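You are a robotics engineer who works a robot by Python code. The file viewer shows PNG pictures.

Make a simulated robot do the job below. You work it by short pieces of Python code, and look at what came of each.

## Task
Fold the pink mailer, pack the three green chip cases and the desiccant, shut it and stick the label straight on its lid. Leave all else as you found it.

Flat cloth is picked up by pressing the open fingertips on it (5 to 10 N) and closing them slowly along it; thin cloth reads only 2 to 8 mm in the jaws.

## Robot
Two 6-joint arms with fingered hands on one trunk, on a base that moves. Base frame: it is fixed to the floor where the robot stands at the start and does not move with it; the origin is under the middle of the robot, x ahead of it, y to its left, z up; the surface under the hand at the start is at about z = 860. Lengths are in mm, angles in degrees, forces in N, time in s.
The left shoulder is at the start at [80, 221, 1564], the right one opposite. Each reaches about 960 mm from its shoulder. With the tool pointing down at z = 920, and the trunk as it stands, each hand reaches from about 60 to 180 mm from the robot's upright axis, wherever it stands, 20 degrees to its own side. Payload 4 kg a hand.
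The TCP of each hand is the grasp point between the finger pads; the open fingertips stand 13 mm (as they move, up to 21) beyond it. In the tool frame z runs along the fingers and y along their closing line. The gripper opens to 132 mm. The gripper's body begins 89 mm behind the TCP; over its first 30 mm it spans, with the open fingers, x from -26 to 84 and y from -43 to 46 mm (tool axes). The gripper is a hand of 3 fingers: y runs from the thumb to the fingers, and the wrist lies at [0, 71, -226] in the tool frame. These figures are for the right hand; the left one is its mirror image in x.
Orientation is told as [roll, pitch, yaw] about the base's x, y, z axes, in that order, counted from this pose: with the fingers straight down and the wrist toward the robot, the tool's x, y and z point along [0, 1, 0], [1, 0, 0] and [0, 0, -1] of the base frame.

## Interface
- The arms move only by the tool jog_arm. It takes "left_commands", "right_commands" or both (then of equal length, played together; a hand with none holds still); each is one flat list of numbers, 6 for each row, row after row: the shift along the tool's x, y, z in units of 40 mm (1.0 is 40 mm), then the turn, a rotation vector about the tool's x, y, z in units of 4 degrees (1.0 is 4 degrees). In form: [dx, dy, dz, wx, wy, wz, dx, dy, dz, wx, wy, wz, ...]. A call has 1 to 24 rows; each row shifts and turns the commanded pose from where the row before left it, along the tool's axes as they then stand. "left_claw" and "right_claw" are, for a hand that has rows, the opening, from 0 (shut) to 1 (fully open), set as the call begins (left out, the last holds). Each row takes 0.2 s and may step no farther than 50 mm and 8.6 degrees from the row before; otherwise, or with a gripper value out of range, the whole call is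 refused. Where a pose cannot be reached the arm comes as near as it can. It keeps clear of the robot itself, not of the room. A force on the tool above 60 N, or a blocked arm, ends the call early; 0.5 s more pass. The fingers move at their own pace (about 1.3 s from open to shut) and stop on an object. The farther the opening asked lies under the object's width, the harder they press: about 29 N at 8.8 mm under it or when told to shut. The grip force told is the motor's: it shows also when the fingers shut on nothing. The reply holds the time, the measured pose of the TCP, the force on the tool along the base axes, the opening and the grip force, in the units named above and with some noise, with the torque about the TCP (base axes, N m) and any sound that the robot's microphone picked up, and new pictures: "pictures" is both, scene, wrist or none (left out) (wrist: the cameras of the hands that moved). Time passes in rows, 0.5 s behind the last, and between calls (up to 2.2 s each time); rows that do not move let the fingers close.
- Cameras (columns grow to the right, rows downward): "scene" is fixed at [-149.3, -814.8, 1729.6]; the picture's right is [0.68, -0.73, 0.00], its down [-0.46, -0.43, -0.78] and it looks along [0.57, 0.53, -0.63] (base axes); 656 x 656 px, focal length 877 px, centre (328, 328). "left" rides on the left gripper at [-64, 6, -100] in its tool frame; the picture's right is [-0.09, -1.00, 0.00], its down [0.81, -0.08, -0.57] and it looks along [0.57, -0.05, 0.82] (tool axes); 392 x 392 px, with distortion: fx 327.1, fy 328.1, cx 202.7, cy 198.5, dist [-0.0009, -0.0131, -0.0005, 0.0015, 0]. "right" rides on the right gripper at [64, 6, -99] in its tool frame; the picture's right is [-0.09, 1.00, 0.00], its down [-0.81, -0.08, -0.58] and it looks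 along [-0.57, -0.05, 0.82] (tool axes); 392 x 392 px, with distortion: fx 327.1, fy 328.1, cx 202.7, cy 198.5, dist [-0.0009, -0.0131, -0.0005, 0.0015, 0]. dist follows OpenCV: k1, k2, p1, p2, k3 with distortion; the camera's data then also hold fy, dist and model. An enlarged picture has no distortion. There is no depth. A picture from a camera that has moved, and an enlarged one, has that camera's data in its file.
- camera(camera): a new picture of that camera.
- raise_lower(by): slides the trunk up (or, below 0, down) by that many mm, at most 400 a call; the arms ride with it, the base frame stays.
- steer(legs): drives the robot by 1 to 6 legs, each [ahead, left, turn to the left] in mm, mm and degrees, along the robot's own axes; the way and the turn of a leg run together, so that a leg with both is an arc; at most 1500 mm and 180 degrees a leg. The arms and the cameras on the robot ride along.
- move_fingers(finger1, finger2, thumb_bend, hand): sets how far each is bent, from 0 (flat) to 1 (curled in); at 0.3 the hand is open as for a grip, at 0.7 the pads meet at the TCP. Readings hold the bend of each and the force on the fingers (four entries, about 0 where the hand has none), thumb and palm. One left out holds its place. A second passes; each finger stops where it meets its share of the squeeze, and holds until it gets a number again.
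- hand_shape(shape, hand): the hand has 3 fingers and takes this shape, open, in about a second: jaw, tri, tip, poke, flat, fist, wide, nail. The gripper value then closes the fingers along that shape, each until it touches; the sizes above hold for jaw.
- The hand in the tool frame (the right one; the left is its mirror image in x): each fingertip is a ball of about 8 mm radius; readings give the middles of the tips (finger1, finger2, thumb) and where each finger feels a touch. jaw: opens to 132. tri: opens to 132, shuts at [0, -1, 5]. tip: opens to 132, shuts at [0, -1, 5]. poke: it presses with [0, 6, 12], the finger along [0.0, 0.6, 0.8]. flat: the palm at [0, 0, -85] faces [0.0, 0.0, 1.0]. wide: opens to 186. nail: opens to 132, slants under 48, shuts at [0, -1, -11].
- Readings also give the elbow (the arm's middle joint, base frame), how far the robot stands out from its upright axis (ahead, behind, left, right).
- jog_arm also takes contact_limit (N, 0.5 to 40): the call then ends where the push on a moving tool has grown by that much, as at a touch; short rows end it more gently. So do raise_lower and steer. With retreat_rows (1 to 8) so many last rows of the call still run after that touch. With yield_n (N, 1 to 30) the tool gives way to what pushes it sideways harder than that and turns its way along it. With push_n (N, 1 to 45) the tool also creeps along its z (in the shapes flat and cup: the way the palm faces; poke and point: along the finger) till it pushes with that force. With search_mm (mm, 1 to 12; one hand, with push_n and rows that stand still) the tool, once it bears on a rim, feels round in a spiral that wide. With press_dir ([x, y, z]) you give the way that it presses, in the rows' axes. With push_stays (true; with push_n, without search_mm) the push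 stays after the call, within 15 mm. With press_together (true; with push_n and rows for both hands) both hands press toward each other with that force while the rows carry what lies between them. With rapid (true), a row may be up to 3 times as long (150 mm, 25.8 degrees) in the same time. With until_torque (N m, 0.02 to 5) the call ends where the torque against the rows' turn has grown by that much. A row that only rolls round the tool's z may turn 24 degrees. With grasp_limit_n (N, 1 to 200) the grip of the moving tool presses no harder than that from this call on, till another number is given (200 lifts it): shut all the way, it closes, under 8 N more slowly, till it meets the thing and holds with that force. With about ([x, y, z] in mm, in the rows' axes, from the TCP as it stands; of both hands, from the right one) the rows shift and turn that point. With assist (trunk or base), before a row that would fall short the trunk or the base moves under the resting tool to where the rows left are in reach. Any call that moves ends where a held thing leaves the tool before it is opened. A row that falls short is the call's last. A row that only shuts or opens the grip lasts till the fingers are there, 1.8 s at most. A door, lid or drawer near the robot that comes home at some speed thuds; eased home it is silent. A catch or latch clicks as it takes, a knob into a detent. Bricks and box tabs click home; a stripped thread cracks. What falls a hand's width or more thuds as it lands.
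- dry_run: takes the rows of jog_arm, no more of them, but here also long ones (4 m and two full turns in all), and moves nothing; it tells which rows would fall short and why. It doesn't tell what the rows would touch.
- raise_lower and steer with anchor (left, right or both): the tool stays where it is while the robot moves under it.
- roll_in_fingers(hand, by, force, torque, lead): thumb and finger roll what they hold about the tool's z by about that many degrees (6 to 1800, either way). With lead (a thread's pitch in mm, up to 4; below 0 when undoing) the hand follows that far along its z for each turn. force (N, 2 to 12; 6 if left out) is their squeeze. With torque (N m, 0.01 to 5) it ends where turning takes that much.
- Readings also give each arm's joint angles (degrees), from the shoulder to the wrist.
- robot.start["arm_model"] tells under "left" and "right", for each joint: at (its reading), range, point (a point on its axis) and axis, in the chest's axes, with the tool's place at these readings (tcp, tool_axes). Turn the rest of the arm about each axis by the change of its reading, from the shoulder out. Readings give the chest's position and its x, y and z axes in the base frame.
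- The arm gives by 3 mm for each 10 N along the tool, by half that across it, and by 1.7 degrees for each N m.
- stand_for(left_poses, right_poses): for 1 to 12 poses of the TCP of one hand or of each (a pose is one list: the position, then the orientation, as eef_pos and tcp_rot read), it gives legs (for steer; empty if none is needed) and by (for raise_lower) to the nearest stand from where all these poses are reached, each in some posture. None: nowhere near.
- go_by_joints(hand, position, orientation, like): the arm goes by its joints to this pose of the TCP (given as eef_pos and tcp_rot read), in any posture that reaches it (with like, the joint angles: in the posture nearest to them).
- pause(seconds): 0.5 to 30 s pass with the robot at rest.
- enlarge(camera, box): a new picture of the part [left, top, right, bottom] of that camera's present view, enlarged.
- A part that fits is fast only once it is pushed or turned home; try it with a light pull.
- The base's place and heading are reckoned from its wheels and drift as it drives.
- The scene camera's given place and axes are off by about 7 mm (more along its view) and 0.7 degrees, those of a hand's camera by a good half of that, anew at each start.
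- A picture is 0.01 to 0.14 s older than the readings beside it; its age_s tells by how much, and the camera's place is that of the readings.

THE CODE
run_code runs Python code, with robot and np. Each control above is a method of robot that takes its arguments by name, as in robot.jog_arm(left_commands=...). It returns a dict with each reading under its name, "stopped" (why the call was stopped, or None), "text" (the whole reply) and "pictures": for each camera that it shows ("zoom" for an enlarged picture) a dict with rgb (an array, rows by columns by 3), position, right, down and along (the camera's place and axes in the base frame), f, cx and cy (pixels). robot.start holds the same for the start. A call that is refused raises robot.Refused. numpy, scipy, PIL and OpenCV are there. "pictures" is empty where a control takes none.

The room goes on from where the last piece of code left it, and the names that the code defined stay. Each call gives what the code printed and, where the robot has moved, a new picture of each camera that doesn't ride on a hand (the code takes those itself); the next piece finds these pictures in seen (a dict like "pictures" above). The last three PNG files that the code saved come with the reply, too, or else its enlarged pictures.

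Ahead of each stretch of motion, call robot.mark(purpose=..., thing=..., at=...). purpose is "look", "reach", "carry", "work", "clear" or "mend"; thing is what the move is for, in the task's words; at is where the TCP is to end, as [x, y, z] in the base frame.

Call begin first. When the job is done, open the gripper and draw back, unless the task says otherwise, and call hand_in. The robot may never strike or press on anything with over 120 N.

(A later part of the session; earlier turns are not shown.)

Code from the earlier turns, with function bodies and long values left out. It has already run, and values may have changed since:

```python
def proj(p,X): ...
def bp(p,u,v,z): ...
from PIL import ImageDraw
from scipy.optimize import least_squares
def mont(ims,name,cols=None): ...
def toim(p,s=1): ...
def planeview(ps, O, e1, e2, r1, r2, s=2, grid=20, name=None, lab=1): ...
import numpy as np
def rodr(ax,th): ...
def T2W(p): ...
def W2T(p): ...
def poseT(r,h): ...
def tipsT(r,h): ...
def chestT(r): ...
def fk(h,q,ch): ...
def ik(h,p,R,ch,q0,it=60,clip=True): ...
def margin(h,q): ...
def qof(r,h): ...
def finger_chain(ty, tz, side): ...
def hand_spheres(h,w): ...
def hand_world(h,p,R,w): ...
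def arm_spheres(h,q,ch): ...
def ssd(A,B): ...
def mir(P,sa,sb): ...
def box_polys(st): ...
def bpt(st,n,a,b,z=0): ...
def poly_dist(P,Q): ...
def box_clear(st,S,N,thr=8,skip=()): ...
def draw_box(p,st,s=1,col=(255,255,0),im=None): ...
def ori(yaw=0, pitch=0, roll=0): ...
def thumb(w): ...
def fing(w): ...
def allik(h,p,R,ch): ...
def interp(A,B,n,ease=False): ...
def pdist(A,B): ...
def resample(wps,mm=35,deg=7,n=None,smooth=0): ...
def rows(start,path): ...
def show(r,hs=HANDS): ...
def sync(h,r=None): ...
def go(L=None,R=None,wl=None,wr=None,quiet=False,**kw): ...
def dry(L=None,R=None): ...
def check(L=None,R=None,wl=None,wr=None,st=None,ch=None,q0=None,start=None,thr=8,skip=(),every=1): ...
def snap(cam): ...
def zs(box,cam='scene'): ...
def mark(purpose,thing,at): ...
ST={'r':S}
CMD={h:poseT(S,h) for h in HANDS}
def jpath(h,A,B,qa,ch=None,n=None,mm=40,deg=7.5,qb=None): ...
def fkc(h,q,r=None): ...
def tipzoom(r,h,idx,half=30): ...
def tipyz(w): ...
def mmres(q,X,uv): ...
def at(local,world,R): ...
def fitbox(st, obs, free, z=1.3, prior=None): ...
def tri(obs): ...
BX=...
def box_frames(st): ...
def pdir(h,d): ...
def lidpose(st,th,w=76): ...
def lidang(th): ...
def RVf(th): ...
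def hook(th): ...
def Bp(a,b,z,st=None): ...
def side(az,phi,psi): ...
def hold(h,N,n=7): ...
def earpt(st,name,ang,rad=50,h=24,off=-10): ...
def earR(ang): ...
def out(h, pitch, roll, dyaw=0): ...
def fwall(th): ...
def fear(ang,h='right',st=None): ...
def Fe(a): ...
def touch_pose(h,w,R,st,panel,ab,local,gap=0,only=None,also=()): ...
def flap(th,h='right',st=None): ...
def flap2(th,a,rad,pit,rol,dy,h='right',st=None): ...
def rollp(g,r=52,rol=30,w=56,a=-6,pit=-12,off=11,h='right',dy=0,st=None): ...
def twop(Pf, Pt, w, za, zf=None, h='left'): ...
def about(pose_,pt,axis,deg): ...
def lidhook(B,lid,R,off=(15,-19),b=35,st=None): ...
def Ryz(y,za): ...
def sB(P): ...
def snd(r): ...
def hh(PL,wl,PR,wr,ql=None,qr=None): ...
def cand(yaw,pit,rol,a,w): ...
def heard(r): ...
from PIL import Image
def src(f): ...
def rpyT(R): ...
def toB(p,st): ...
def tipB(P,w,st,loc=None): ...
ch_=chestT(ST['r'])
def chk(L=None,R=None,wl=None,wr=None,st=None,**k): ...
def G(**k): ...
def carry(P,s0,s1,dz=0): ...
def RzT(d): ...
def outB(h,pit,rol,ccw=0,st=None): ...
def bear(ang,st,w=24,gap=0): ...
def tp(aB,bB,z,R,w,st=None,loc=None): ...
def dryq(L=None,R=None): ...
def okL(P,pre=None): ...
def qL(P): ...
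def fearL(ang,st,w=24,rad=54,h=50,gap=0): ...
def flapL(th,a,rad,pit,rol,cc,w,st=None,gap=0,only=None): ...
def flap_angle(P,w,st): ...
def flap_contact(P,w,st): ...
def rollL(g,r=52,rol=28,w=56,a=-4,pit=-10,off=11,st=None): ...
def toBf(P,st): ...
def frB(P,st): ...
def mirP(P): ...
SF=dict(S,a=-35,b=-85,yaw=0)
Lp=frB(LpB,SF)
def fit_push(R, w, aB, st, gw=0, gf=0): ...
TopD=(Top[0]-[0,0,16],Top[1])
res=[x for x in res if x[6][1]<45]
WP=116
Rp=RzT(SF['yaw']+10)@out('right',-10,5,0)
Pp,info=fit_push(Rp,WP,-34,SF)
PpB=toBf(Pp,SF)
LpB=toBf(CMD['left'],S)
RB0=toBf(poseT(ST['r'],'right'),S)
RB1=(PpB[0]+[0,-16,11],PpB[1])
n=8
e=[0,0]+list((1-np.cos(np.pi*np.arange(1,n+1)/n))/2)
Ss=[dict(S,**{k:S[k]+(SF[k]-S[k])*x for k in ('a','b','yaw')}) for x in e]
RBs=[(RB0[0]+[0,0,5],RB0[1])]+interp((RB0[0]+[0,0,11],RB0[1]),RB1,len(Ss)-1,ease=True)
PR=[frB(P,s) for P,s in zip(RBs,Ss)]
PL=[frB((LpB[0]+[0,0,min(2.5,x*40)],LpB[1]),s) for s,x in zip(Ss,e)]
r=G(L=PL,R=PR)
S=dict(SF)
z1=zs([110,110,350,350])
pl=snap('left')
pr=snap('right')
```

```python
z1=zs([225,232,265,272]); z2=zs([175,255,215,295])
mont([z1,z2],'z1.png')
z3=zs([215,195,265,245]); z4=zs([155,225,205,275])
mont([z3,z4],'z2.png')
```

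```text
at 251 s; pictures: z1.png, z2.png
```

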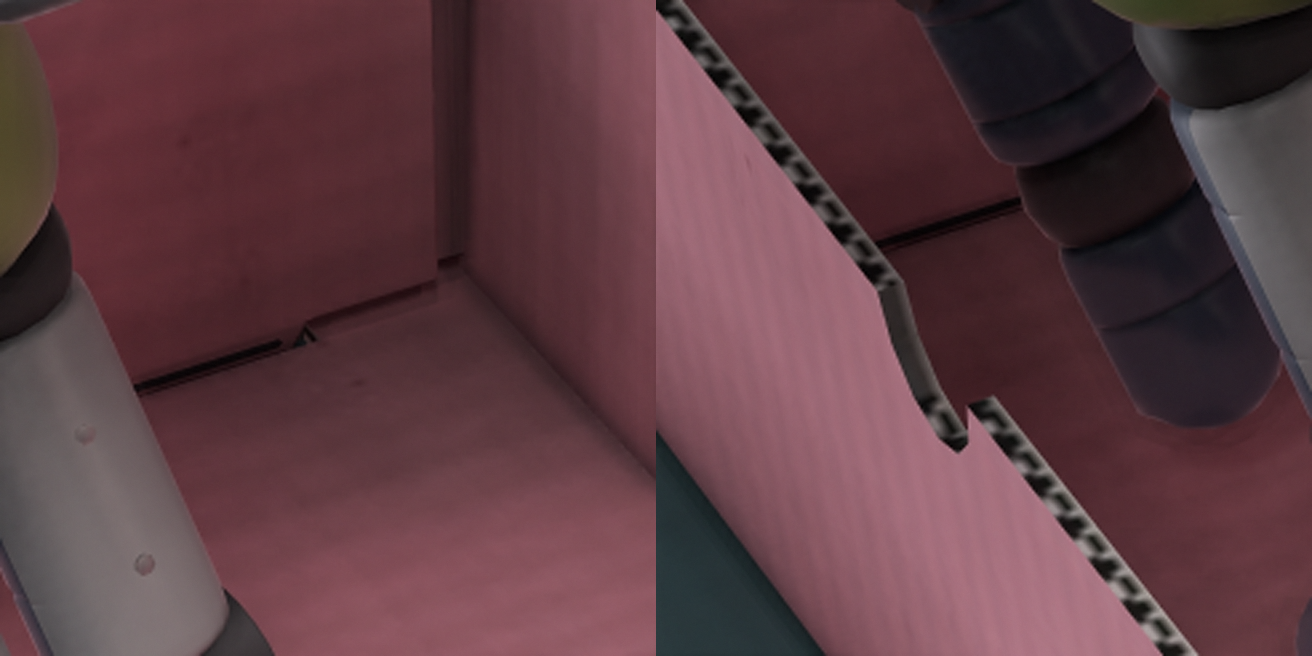

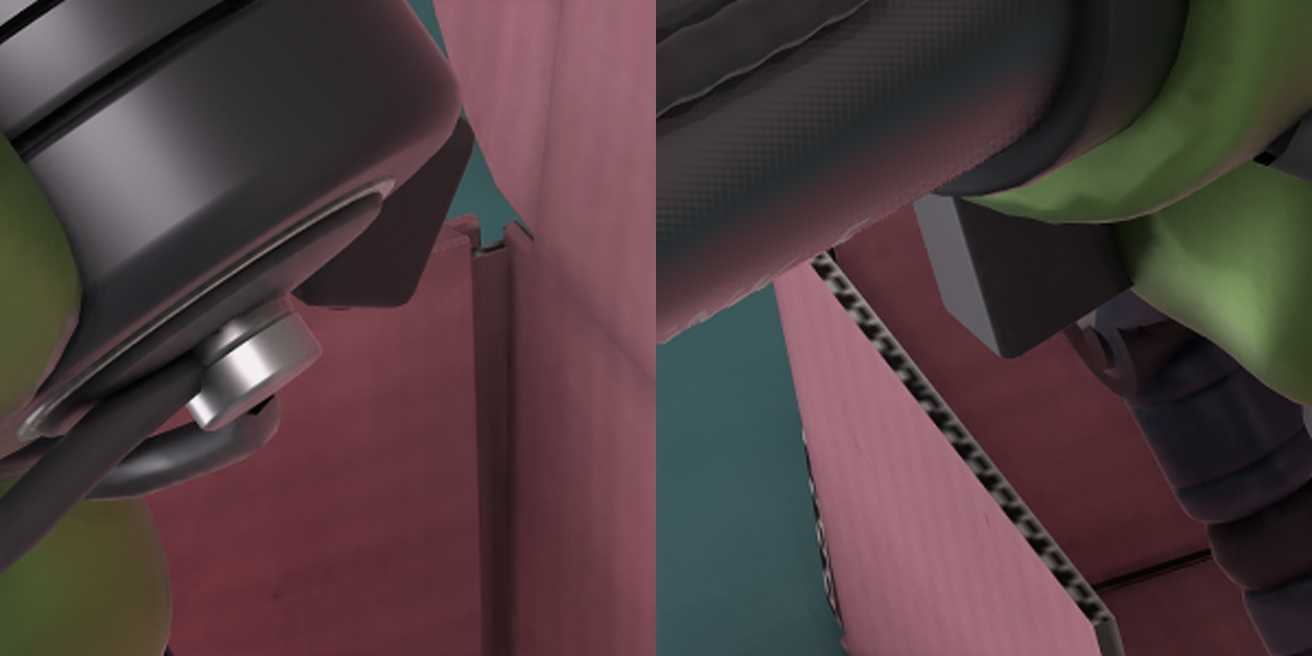

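```python
sync('right'); sync('left')
Pp=frB(PpB,S)
T1=(Pp[0]+[0,-0.5,3],Pp[1])
PR=[(CMD['right'][0]+[0,0,0],CMD['right'][1])]*1+interp(CMD['right'],T1,5,ease=True)
PL=interp(CMD['left'],(CMD['left'][0]-[0,0,2.2],CMD['left'][1]),len(PR))
check(L=PL,R=PR,wl=9,wr=[50,70,90,110,116,116],st=S,thr=10,skip=('oL','sL','eFL','eBL'))
mark('reach','pink mailer (hold left inner wall)',T1[0])
r=G(L=PL,R=PR,wr=WP)
print([toB(x,S) for x in tipsT(r,'right')])
```

```text
0 | l [-37  36  21] q[  3   1  81  44 -80  78] tab6 l{base: (f2tip, 6.4), iL: (thtip, -3.8)} | r [-69 -59  31] q[-28   5  78  45 -65  91] r{base: (f2tip, 9.7)} | L-R 20 th/th
 1 | l [-37  36  21] q[  3   1  81  44 -80  78] tab5 l{base: (f2tip, 6.1), iL: (thtip, -3.9)} | r [-69 -57  30] q[-28   5  77  45 -64  91] r{base: (f2tip, 8.2)} | L-R 20 th/th
 2 | l [-37  36  21] q[  3   1  81  44 -80  78] tab5 l{base: (f2tip, 5.8), iL: (thtip, -3.9)} | r [-69 -54  29] q[-28   5  77  45 -64  91] tab9 r{base: (f2tip, 6.4)} | L-R 20 th/th
 3 | l [-37  36  20] q[  3   1  81  44 -80  78] tab5 l{base: (f2tip, 5.5), iL: (thtip, -3.9)} | r [-69 -50  28] q[-29   6  76  45 -64  91] tab7 r{base: (f2tip, 4.5), iL: (th, 6.8)} | L-R 20 palm/th
 4 | l [-37  36  20] q[  3   1  80  44 -80  78] tab4 l{base: (f2tip, 5.3), iL: (thtip, -3.9)} | r [-69 -47  27] q[-29   6  76  45 -63  91] tab6 r{base: (f2tip, 3.4), iL: (thtip, 1.0)} | L-R 19 palm/th
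 5 | l [-37  36  19] q[  3   2  80  44 -80  78] tab4 l{base: (thtip, 5.0), iL: (thtip, -4.0)} | r [-69 -45  27] q[-29   6  75  45 -63  92] tab6 r{base: (f2tip, 2.8), iL: (thtip, -1.2)} | L-R 17 palm/th
t 253.1 stopped: None {}
  left p [-39.1  35.6  19.9] rpy [-7.9  2.9 90.1] dcmd [-2.5 -0.7  0.5] [-0.1 -0.   0. ] F [-1.3  1.7  4.5] M [ 0.08 -0.03  0.01] w 15.1 gf 29.0 ff [11.6, 11.8, 0.1, 0.0, 21.2, 0.0] q [  3.   1.  82.  44. -80.  78.]
  right p [-68.7 -45.4  27.4] rpy [ 10.1   5.  -80.2] dcmd [ 0.3 -0.5  0.8] [ 0.  -0.1 -0.2] F [ 0.7 -1.6  0.4] M [ 0.03 -0.    0.03] w 116.0 gf 0.1 ff [0.0, 0.0, 0.0, 0.1, 1.4, 0.0] q [-30.   6.  76.  44. -63.  92.]
  extra {'left_touch': [[-10.8, 4.4, 3.2], [11.5, 4.0, 3.0], [0.1, -6.0, 0.3]], 'right_touch': [None, None, [5.3, -74.2, 6.3]], "left joints allow a turn about the tool's z of": [270.0, -70.0], "right joints allow a turn about the tool's z of": [50.0, -290.0]}
[array([-10.3, -22.7,  19.2]), array([-32.6, -25.9,  14.4]), array([-43.5, 105.5,  28.4])]
at 253 s; pictures: scene
```

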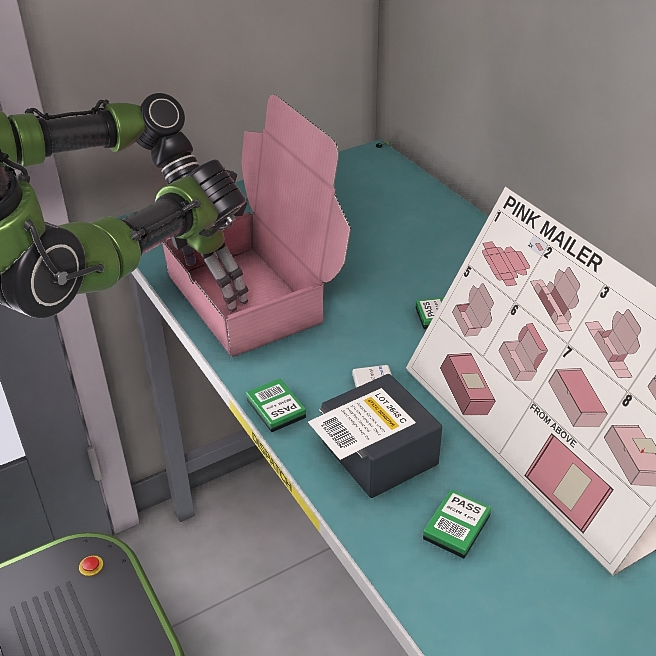

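```python
P=CMD['right']
PR=[(P[0]+[0,2,-2],P[1]),(P[0]+[0,3.3,-5],P[1]),(P[0]+[0,3.3,-8.5],P[1])]
mark('work','pink mailer (hold left inner wall)',PR[-1][0])
r=G(R=PR)
print([toB(x,S) for x in tipsT(r,'right')],[toB(x,S) for x in tipsT(r,'left')])
pl=snap('left'); pr=snap('right')
mont([Image.fromarray(pl['rgb']).resize((784,784)),Image.fromarray(pr['rgb']).resize((784,784))],'w.png')
```

```text
t 254.3 stopped: None {}
  left p [-39.1  35.5  20. ] rpy [-8.   2.8 90.2] dcmd [-2.5 -0.8  0.6] [ 0.  -0.1  0.1] F [-0.7  3.4  3.6] M [ 0.02 -0.01 -0.02] w 14.3 gf 29.0 ff [11.9, 12.2, 0.0, 0.0, 20.5, 0.0] q [  3.   1.  81.  44. -80.  78.]
  right p [-68.4 -42.7  23.7] rpy [ 10.    4.5 -80.2] dcmd [ 0.6 -1.2  5.6] [-0.5 -0.1 -0.2] F [-1.8 -4.5 13.5] M [-0.44  0.04 -0.03] w 115.0 gf 0.1 ff [0.0, 10.1, 0.1, 0.1, 7.4, 0.0] q [-30.   6.  75.  44. -62.  92.]
  extra {'left_touch': [[-10.8, 4.2, 2.6], [12.2, 3.4, 3.6], [0.4, -6.3, 1.0]], 'right_touch': [None, [-15.9, 72.1, 12.5], [4.3, -72.6, 4.0]], "right joints allow a turn about the tool's z of": [50.0, -290.0]}
[array([-10. , -20. ,  16.1]), array([-33.3, -24.7,  12. ]), array([-43.6, 105.9,  23.8])] [array([  7.8, 129.2,  18.8]), array([-15.9, 128.9,  14.7]), array([ -3.8, 108.8,  20.2])]
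at 254 s; pictures: scene, w.png
```

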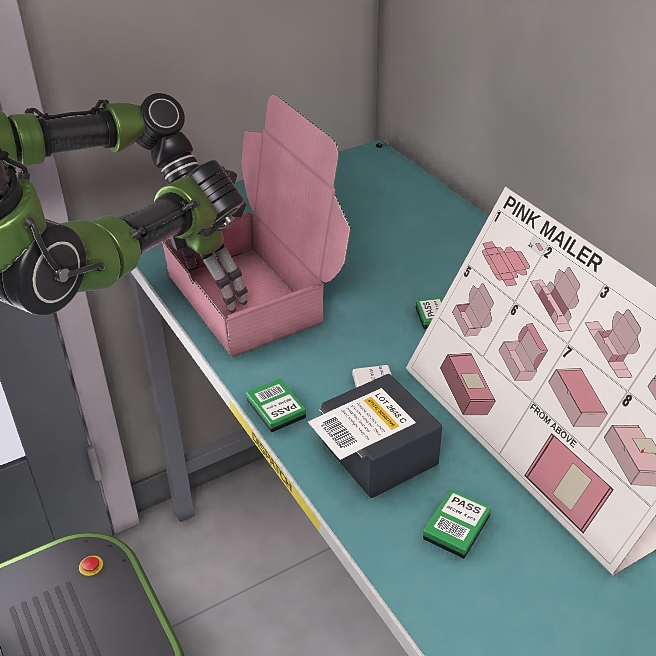

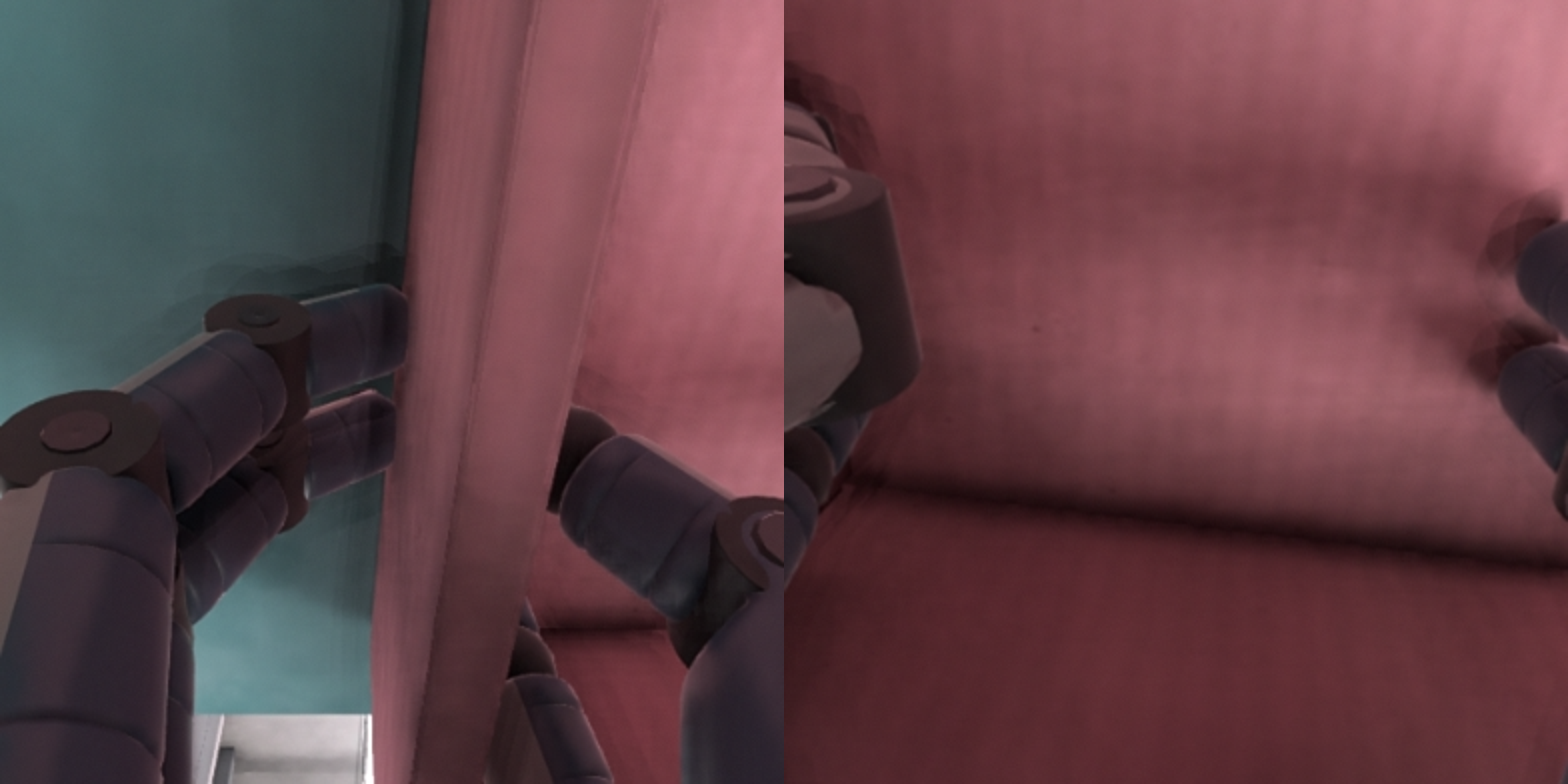

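```python
P=CMD['left']; P=(poseT(ST['r'],'left')[0]+[0,0,0],P[1]); CMD['left']=(P[0]+[0,0,-0.8],P[1])
Rt=outB('left',-6,10)
HV=tp(1,119,97,Rt,30)
wp=[P,(Bp(-3,120,60,S),outB('left',-7,4)),(Bp(-1,123,92,S),outB('left',-6,7)),(Bp(0,133,101,S),outB('left',-6,9)),HV]
PL=[P,P]+resample(wp,mm=20,deg=4,smooth=1)
check(L=PL,R=[poseT(ST['r'],'right')]*len(PL),wl=30,wr=115,st=S,thr=8,skip=('base','eFL','eBL'))
t=dryq(L=PL); print(t)
```

```text
0 | l [-39  36  20] q[  3   1  81  44 -80  78] tab4 l{iL: (thtip, 7.4)} | r [-68 -43  24] q[-30   7  74  44 -62  92] tab3 r{oL: (th, 5.6), sL: (th, 6.5), iL: (th, -3.2)} | L-R 13 palm/palm
 1 | l [-39  36  20] q[  3   1  81  44 -80  78] tab4 l{iL: (thtip, 7.4)} | r [-68 -43  24] q[-30   7  74  44 -62  92] tab3 r{oL: (th, 5.6), sL: (th, 6.5), iL: (th, -3.2)} | L-R 13 palm/palm
 2 | l [-39  35  39] q[  3   1  84  44 -83  80] | r [-68 -43  24] q[-30   7  74  44 -62  92] tab3 r{oL: (th, 5.6), sL: (th, 6.5), iL: (th, -3.2)} | L-R 17 palm/palm
 3 | l [-38  35  58] q[  3   1  87  44 -86  82] | r [-68 -43  24] q[-30   7  74  44 -62  92] tab3 r{oL: (th, 5.6), sL: (th, 6.5), iL: (th, -3.2)} | L-R 17 th/palm
 4 | l [-37  37  77] q[  5   1  90  46 -89  84] | r [-68 -43  24] q[-30   7  74  44 -62  92] tab3 r{oL: (th, 5.6), sL: (th, 6.5), iL: (th, -3.2)} | L-R 17 th/palm
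 5 | l [-36  41  95] q[  6   2  92  48 -92  85] | r [-68 -43  24] q[-30   7  74  44 -62  92] tab3 r{oL: (th, 5.6), sL: (th, 6.5), iL: (th, -3.2)} | L-R 22 th/cam
 6 | l [-34  58  97] q[ 10   2  90  50 -95  82] | r [-68 -43  24] q[-30   7  74  44 -62  92] tab3 r{oL: (th, 5.6), sL: (th, 6.5), iL: (th, -3.2)} 
ok
at 254 s; pictures: scene
```

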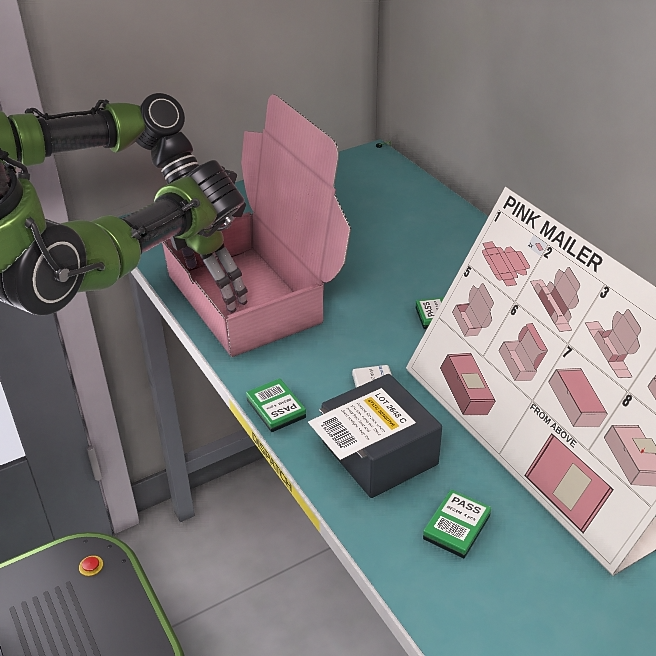

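```python
mark('reach','pink mailer (crest of left wall)',HV[0])
r=G(L=PL,wl=30)
print([toB(x,S) for x in tipsT(r,'right')],[toB(x,S) for x in tipsT(r,'left')])
pl=snap('left'); 
z1=zs([222,232,262,272]); z2=zs([175,255,215,295])
mont([z1,z2],'z1.png')
mont([draw_box(pl,S,2),Image.fromarray(pl['rgb']).resize((784,784))],'w.png')
```

```text
t 258.1 stopped: None {}
  left p [-34.1  60.1  94.7] rpy [-5.9 10.1 89.8] dcmd [ 0.3  2.  -2.1] [-0.1  0.1 -0.2] F [-0.7  0.4  0.2] M [-0.01  0.02 -0.02] w 30.9 gf 0.0 ff [0.1, 0.0, 0.0, 0.0, 0.1, 0.1] q [ 10.   2.  91.  51. -95.  82.]
  right p [-67.2 -44.1  23. ] rpy [  9.7   3.8 -80.1] dcmd [ 1.8 -2.6  4.9] [-1.2  0.1 -0. ] F [-1.4 -8.2 12.1] M [-0.74  0.06 -0.12] w 116.5 gf 0.1 ff [0.0, 11.9, 0.0, 0.0, 11.8, 0.1] q [-30.   7.  75.  43. -62.  93.]
  extra {'right_touch': [None, [-15.8, 69.6, 13.4], [5.2, -75.7, 7.3]], "left joints allow a turn about the tool's z of": [30.0, -80.0]}
[array([ -8.6, -21.5,  16.1]), array([-32.1, -24.1,  11.2]), array([-43.6, 107.6,  23.8])] [array([ 13.4, 167. ,  86.9]), array([-10. , 167. ,  84.7]), array([  1. , 121.4,  94.7])]
at 258 s; pictures: scene, z1.png, w.png
```

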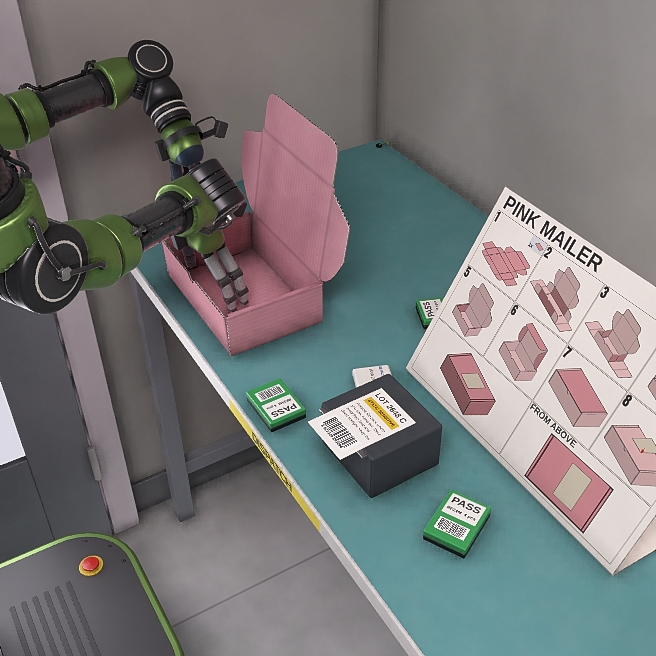

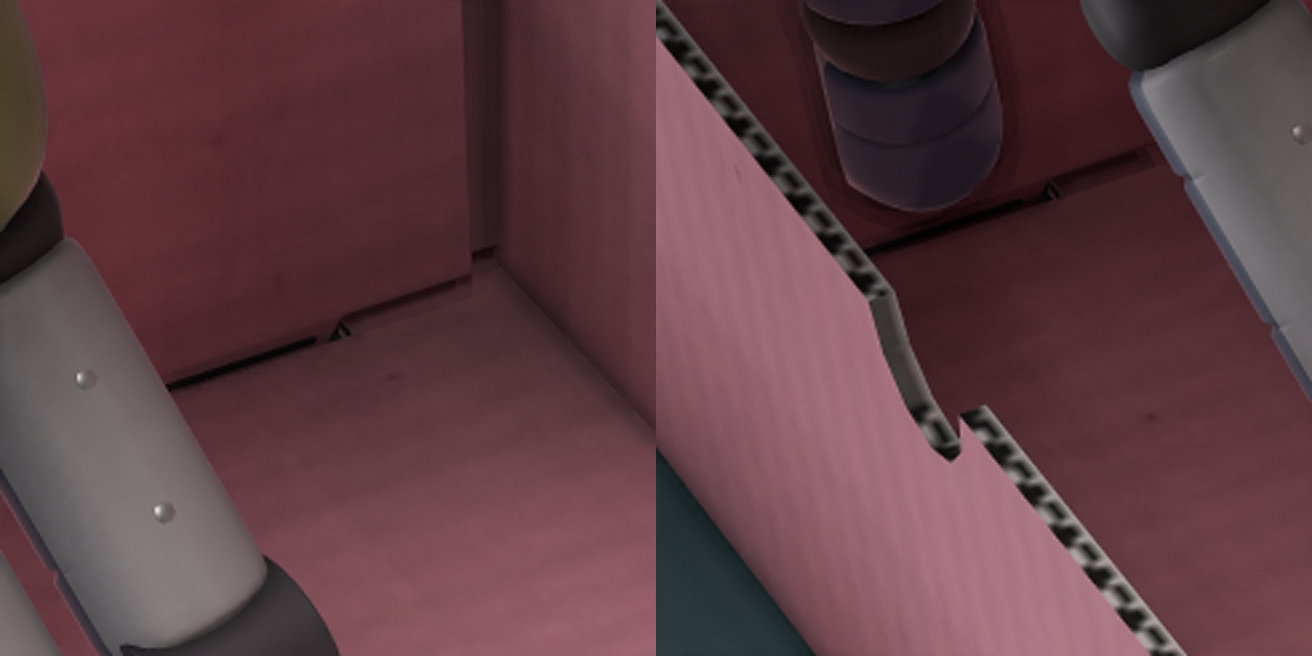

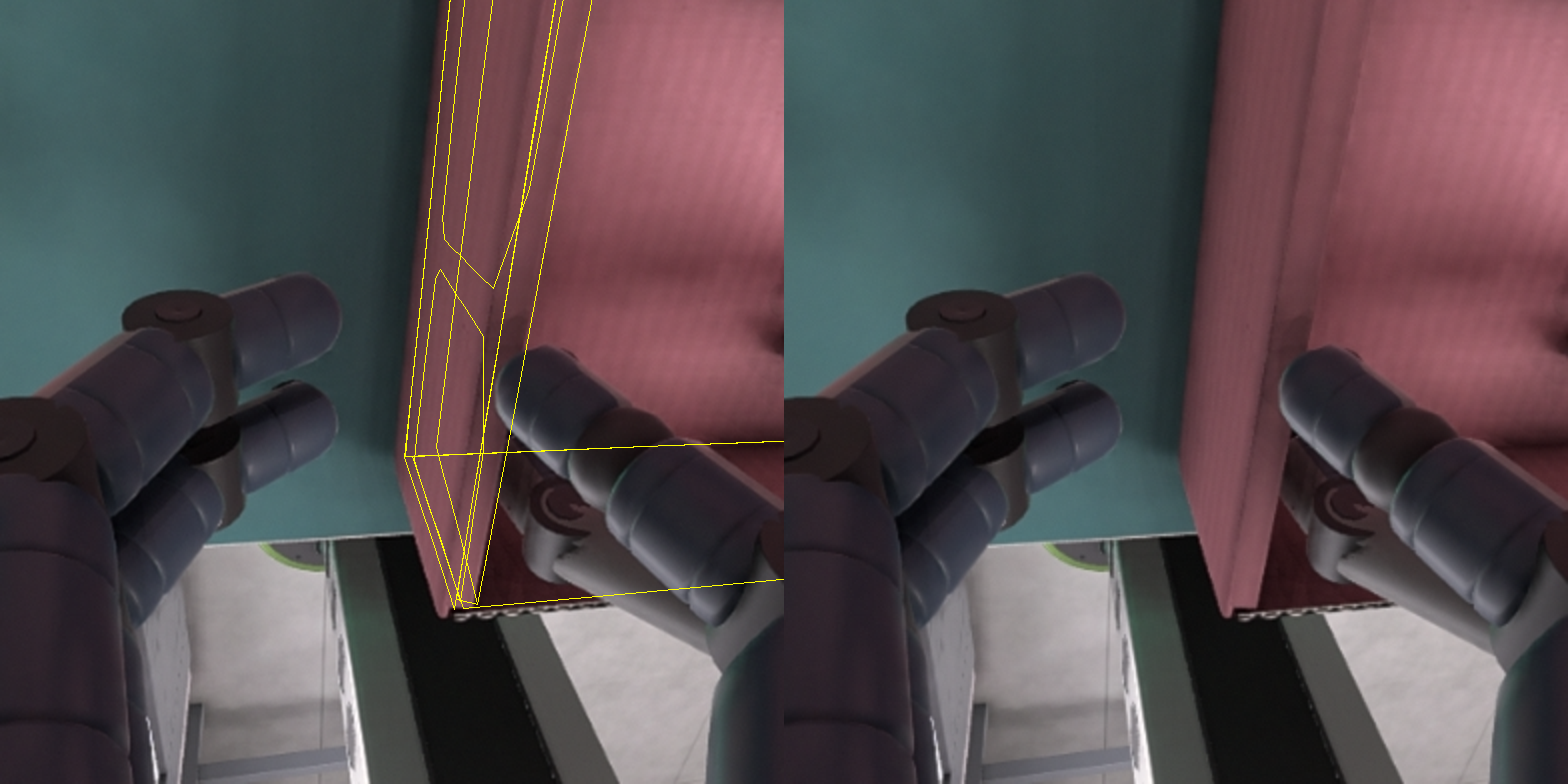

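```python
zz=zs([225,120,305,200],'left')
im=Image.fromarray(zz['rgb']).resize((784,784),Image.LANCZOS); d=ImageDraw.Draw(im)
for b_,z_,c in [(115,78.5,'red'),(118,79.5,'yellow'),(121,78,'cyan'),(124.8,75,'white')]:
    pts=[proj(zz,T2W(Bp(a_,b_,z_,S))) for a_ in (-5,40)]
    d.line([tuple(np.array(p).ravel()[:2]*2) for p in pts],fill=c)
tb=tipsT(ST['r'],'left')[2]; u=np.array(proj(zz,T2W(tb))).ravel()[:2]*2; d.ellipse([u[0]-3,u[1]-3,u[0]+3,u[1]+3],fill='lime')
mont([im,Image.fromarray(zz['rgb']).resize((784,784),Image.LANCZOS)],'z.png')
```

```text
at 258 s; pictures: z.png
```

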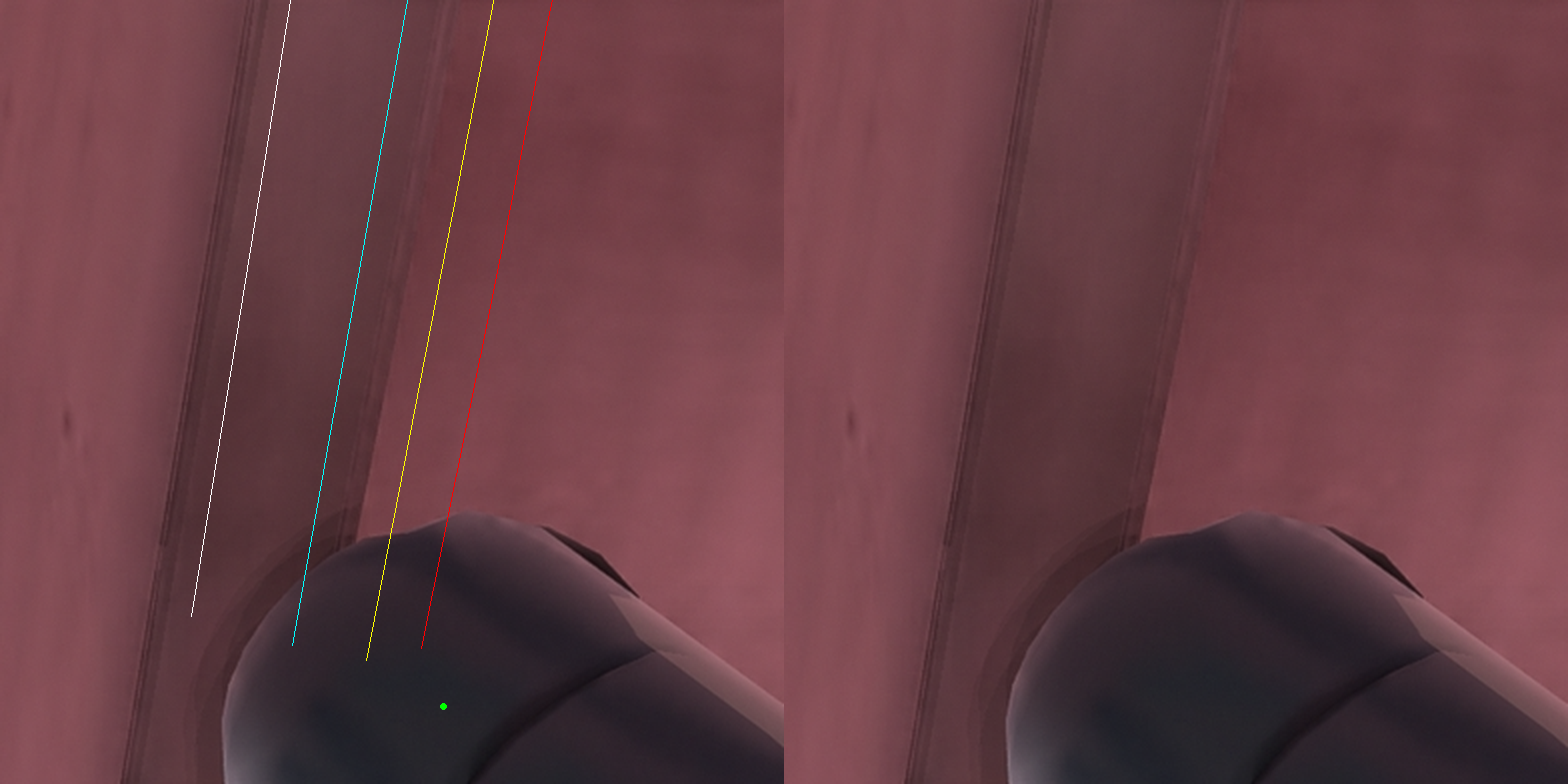

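```python
sync('left'); P=CMD['left']
PL=[(P[0]+[0,0.5,-d],P[1]) for d in (6,10,14,18)]
mark('work','pink mailer (press left tabs home)',P[0]+[0,0.5,-14])
r=G(L=PL)
print([toB(x,S) for x in tipsT(r,'right')],[toB(x,S) for x in tipsT(r,'left')])
def tabs():
    z1=zs([222,232,262,272]); z2=zs([175,255,215,295]); mont([z1,z2],'z1.png')
tabs()
pl=snap('left'); zz=zs([200,100,330,230],'left'); mont([pl,zz],'w.png')
```

```text
t 259.2 stopped: None {'heard': 'click, click'}
  left p [-34.1  59.3  84.5] rpy [-6.2 10.8 89.8] dcmd [ 0.  -1.2  7.8] [-0.7 -0.3  0.1] F [-2.1  1.3 14.7] M [-0.34  0.    0.01] w 31.7 gf 0.0 ff [0.0, 0.0, 0.0, 0.1, 14.9, 0.0] q [ 10.   2.  88.  51. -94.  80.]
  right p [-67.1 -43.6  22.7] rpy [ 10.    3.6 -80. ] dcmd [ 1.9 -2.   4.6] [-1.4 -0.2  0. ] F [ 0.8 -5.9 10.4] M [-0.81  0.05 -0.16] w 116.2 gf 0.1 ff [0.1, 11.5, 0.0, 0.0, 9.4, 0.0] q [-30.   7.  74.  43. -62.  92.]
  extra {'left_touch': [None, None, [0.8, -22.9, 12.0]], 'right_touch': [None, [-15.7, 72.7, 14.3], [5.2, -76.0, 4.8]], "left joints allow a turn about the tool's z of": [40.0, -80.0], 'heard': 'click, click'}
HEARD ['heard: click, click']
[array([ -8.5, -20.9,  16.1]), array([-31.1, -26.4,  11.3]), array([-43.7, 108.1,  23.2])] [array([ 13.5, 166.2,  76.5]), array([ -9.9, 166.1,  74.2]), array([  1.3, 121. ,  86.1])]
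at 259 s; pictures: scene, z1.png, w.png
```

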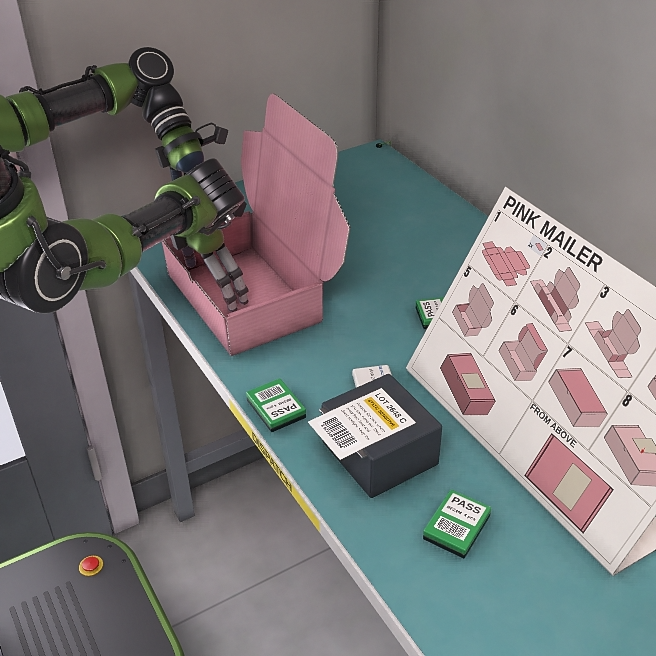

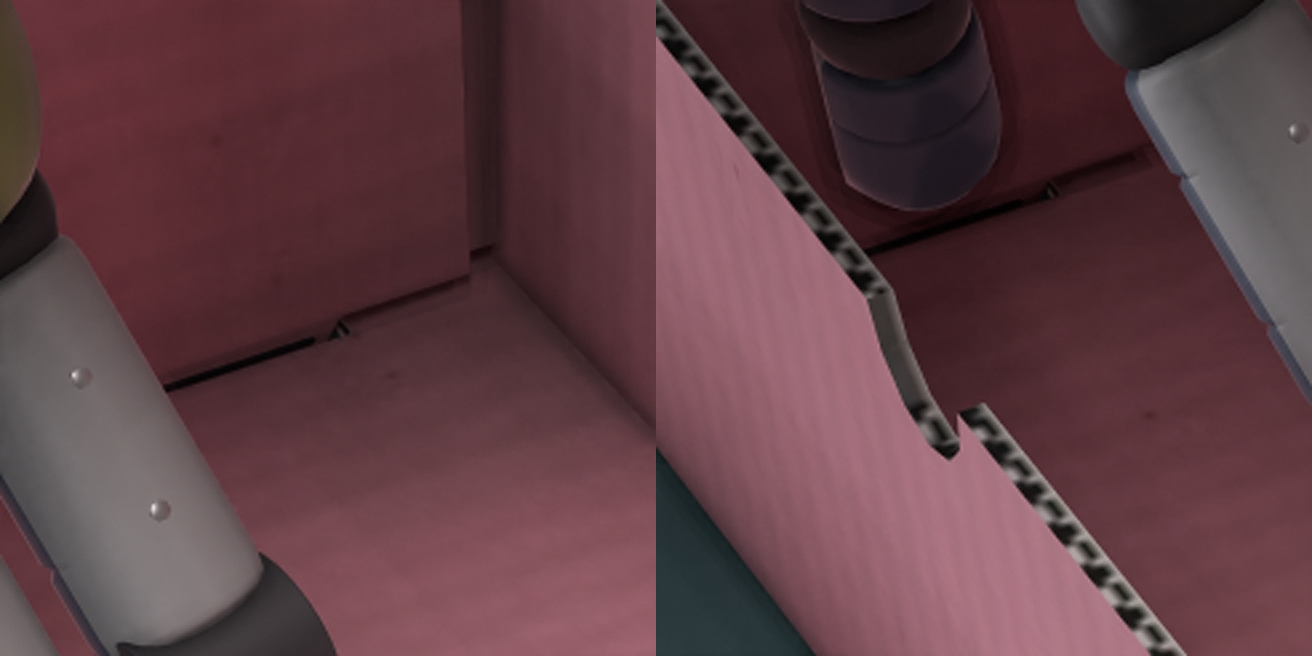

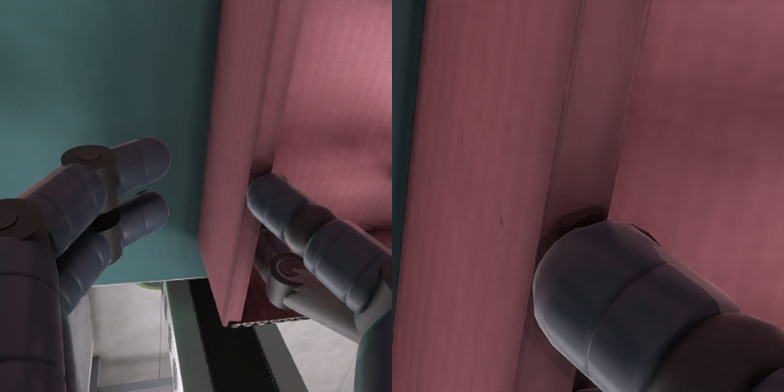

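```python
P=CMD['left']; Q=CMD['right']
PL=[(P[0]+[0,0.3*i,-d],P[1]) for i,d in enumerate((3,6,9,12,12,12))]
PR=[(Q[0]+[0,-d,0],Q[1]) for d in (0,0.5,1,1.5,2,2)]
r=G(L=PL,R=PR)
print([toB(x,S) for x in tipsT(r,'right')],[toB(x,S) for x in tipsT(r,'left')])
tabs()
pl=snap('left'); zz=zs([200,100,330,230],'left'); mont([pl,zz],'w.png')
```

```text
t 261.0 stopped: None {}
  left p [-32.7  61.8  79. ] rpy [-6.6 12.1 89.4] dcmd [ 1.4 -0.3 14.3] [-2.  -0.7 -0.3] F [-5.   2.7 35.2] M [-0.95  0.02 -0.12] w 30.7 gf 0.0 ff [0.0, 0.0, 0.1, 0.1, 34.7, 0.0] q [ 11.   3.  87.  52. -94.  78.]
  right p [-68.4 -44.5  22.1] rpy [ 10.1   3.8 -79.8] dcmd [ 0.6 -0.9  4. ] [-1.2 -0.3  0.2] F [ 2.4 -2.   5.4] M [-0.63 -0.09  0.05] w 116.1 gf 0.1 ff [0.0, 7.3, 0.1, 0.0, 4.8, 0.0] q [-30.   7.  74.  43. -62.  92.]
  extra {'left_touch': [None, None, [1.0, -24.9, 12.1]], 'right_touch': [None, [-15.7, 72.5, 11.9], [4.5, -77.4, 6.2]], "left joints allow a turn about the tool's z of": [40.0, -80.0], "right joints allow a turn about the tool's z of": [50.0, -290.0]}
[array([ -9.5, -21.7,  15.3]), array([-32.2, -27.2,  10.4]), array([-45.3, 109. ,  23.7])] [array([ 15. , 168.4,  70.6]), array([ -8.4, 168.4,  68.2]), array([  2.3, 120.9,  79.3])]
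at 261 s; pictures: scene, z1.png, w.png
```

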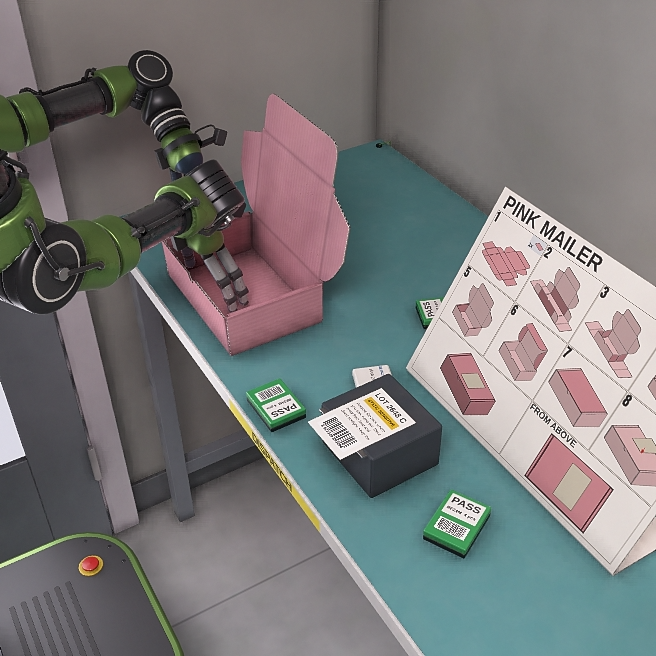

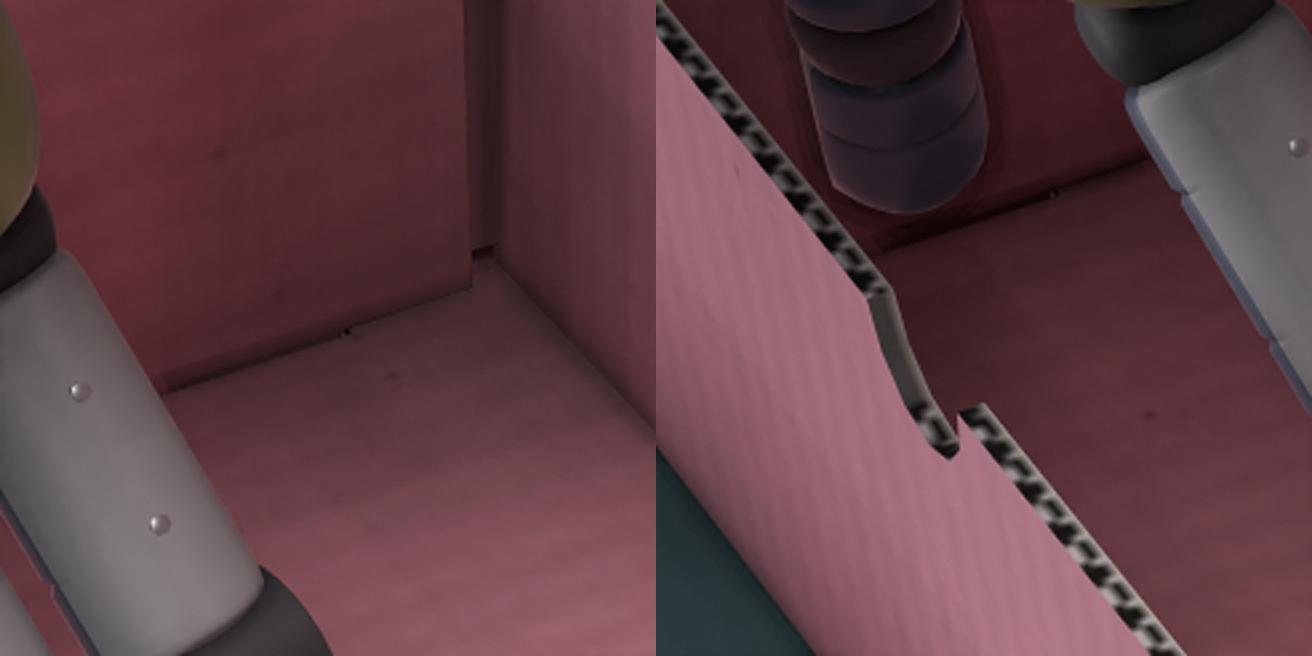

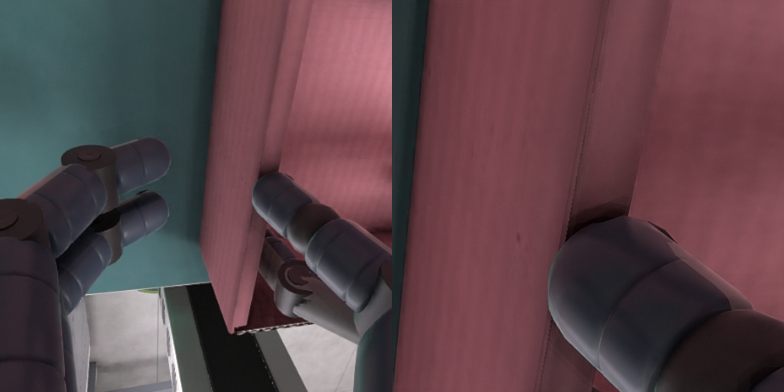

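```python
ZC1=zs([238,368,318,448]); ZC2=zs([412,482,502,572]); ZC3=zs([400,285,460,345]); ZDs=zs([340,345,400,405])
mont([ZC1,ZC2],'z1.png'); mont([ZC3,ZDs],'z2.png')
```

```text
at 261 s; pictures: z1.png, z2.png
```

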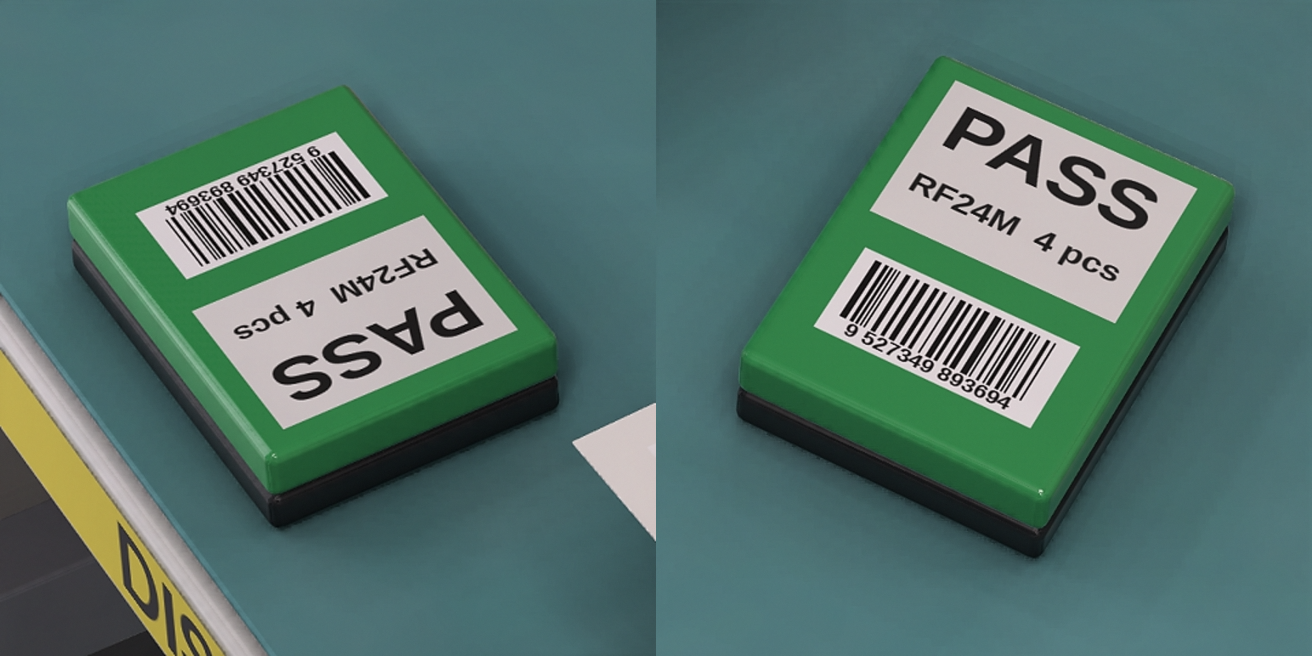

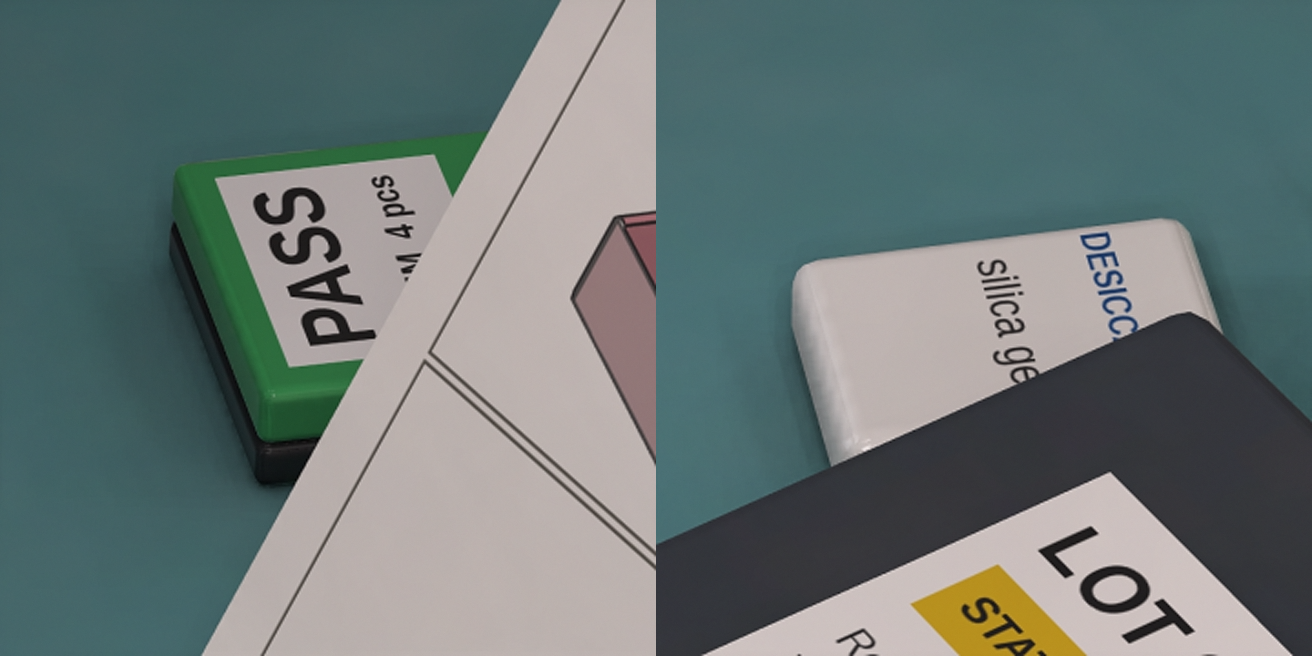

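```python
def BT(p,u,v,z): return W2T(bp(p,u,v,860+z))
def PJ(p,X): return np.array(proj(p,T2W(np.array(X,float)))).ravel()[:2]
def corner(x,sx,sy,top,dims):
    L,W_,H=dims; return np.r_[x[:2],0]+RzT(x[2])@[sx*L/2,sy*W_/2,H*top]
OC={1:(ZC1,[((1,1,1),(68,197)),((1,-1,1),(346,83)),((-1,-1,1),(557,340)),((-1,1,1),(270,460)),((-1,1,0),(276,530)),((-1,-1,0),(560,405)),((1,1,0),(73,264))],[-90,-335,90]),
    2:(ZC2,[((1,1,1),(285,54)),((1,-1,1),(580,182)),((-1,-1,1),(388,500)),((-1,1,1),(84,355)),((-1,-1,0),(382,560)),((-1,1,0),(80,414))],[7,-639,30]),
    3:(ZC3,[((-1,1,1),(174,166)),((-1,-1,1),(263,398)),((-1,-1,0),(260,488)),((-1,1,0),(168,252))],[200,-310,-20])}
def f(v):
    o=[]
    for i,k in enumerate(OC):
        p,ob,_=OC[k]
        for c,uv in ob: o+=list(PJ(p,corner(v[3+3*i:6+3*i],*c,v[:3]))-uv)
    return o
so=least_squares(f,np.r_[80,58,20,np.concatenate([OC[k][2] for k in OC])]); print(np.round(so.x,1),np.round(so.fun))
CD=so.x[:3]; CASE={k:so.x[3+3*i:6+3*i] for i,k in enumerate(OC)}
print('case3 far edge',BT(ZC3,174,166,CD[2]),BT(ZC3,487,131,CD[2]))
for z_ in (8,12): print('des',z_,[np.round(BT(ZDs,u,v,z_)[:2]) for u,v in [(144,263),(522,216),(189,445),(566,330)]])
ZS=zs([295,365,455,525]); mont([ZS],'z1.png')
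```

```text
[  75.2   55.    16.1 -110.3 -341.8   90.2  -18.1 -640.6   27.4  214.8 -294.4  -21.5] [-1. -0.  0.  0.  1. -1.  0.  1. -0. -1.  1.  1.  1. -0. -0. -1.  0.  2.  1. -1.  0. -0. -1. -0. -1.  1. -0.  1.  1.  0. -2. -2.  1.  1.]
case3 far edge [ 190.12 -254.84   16.08] [ 234.07 -272.07   16.08]
des 8 [array([  22., -335.]), array([  71., -354.]), array([   8., -368.]), array([  63., -376.])]
des 12 [array([  20., -339.]), array([  68., -357.]), array([   6., -372.]), array([  60., -379.])]
at 261 s; pictures: z1.png
```

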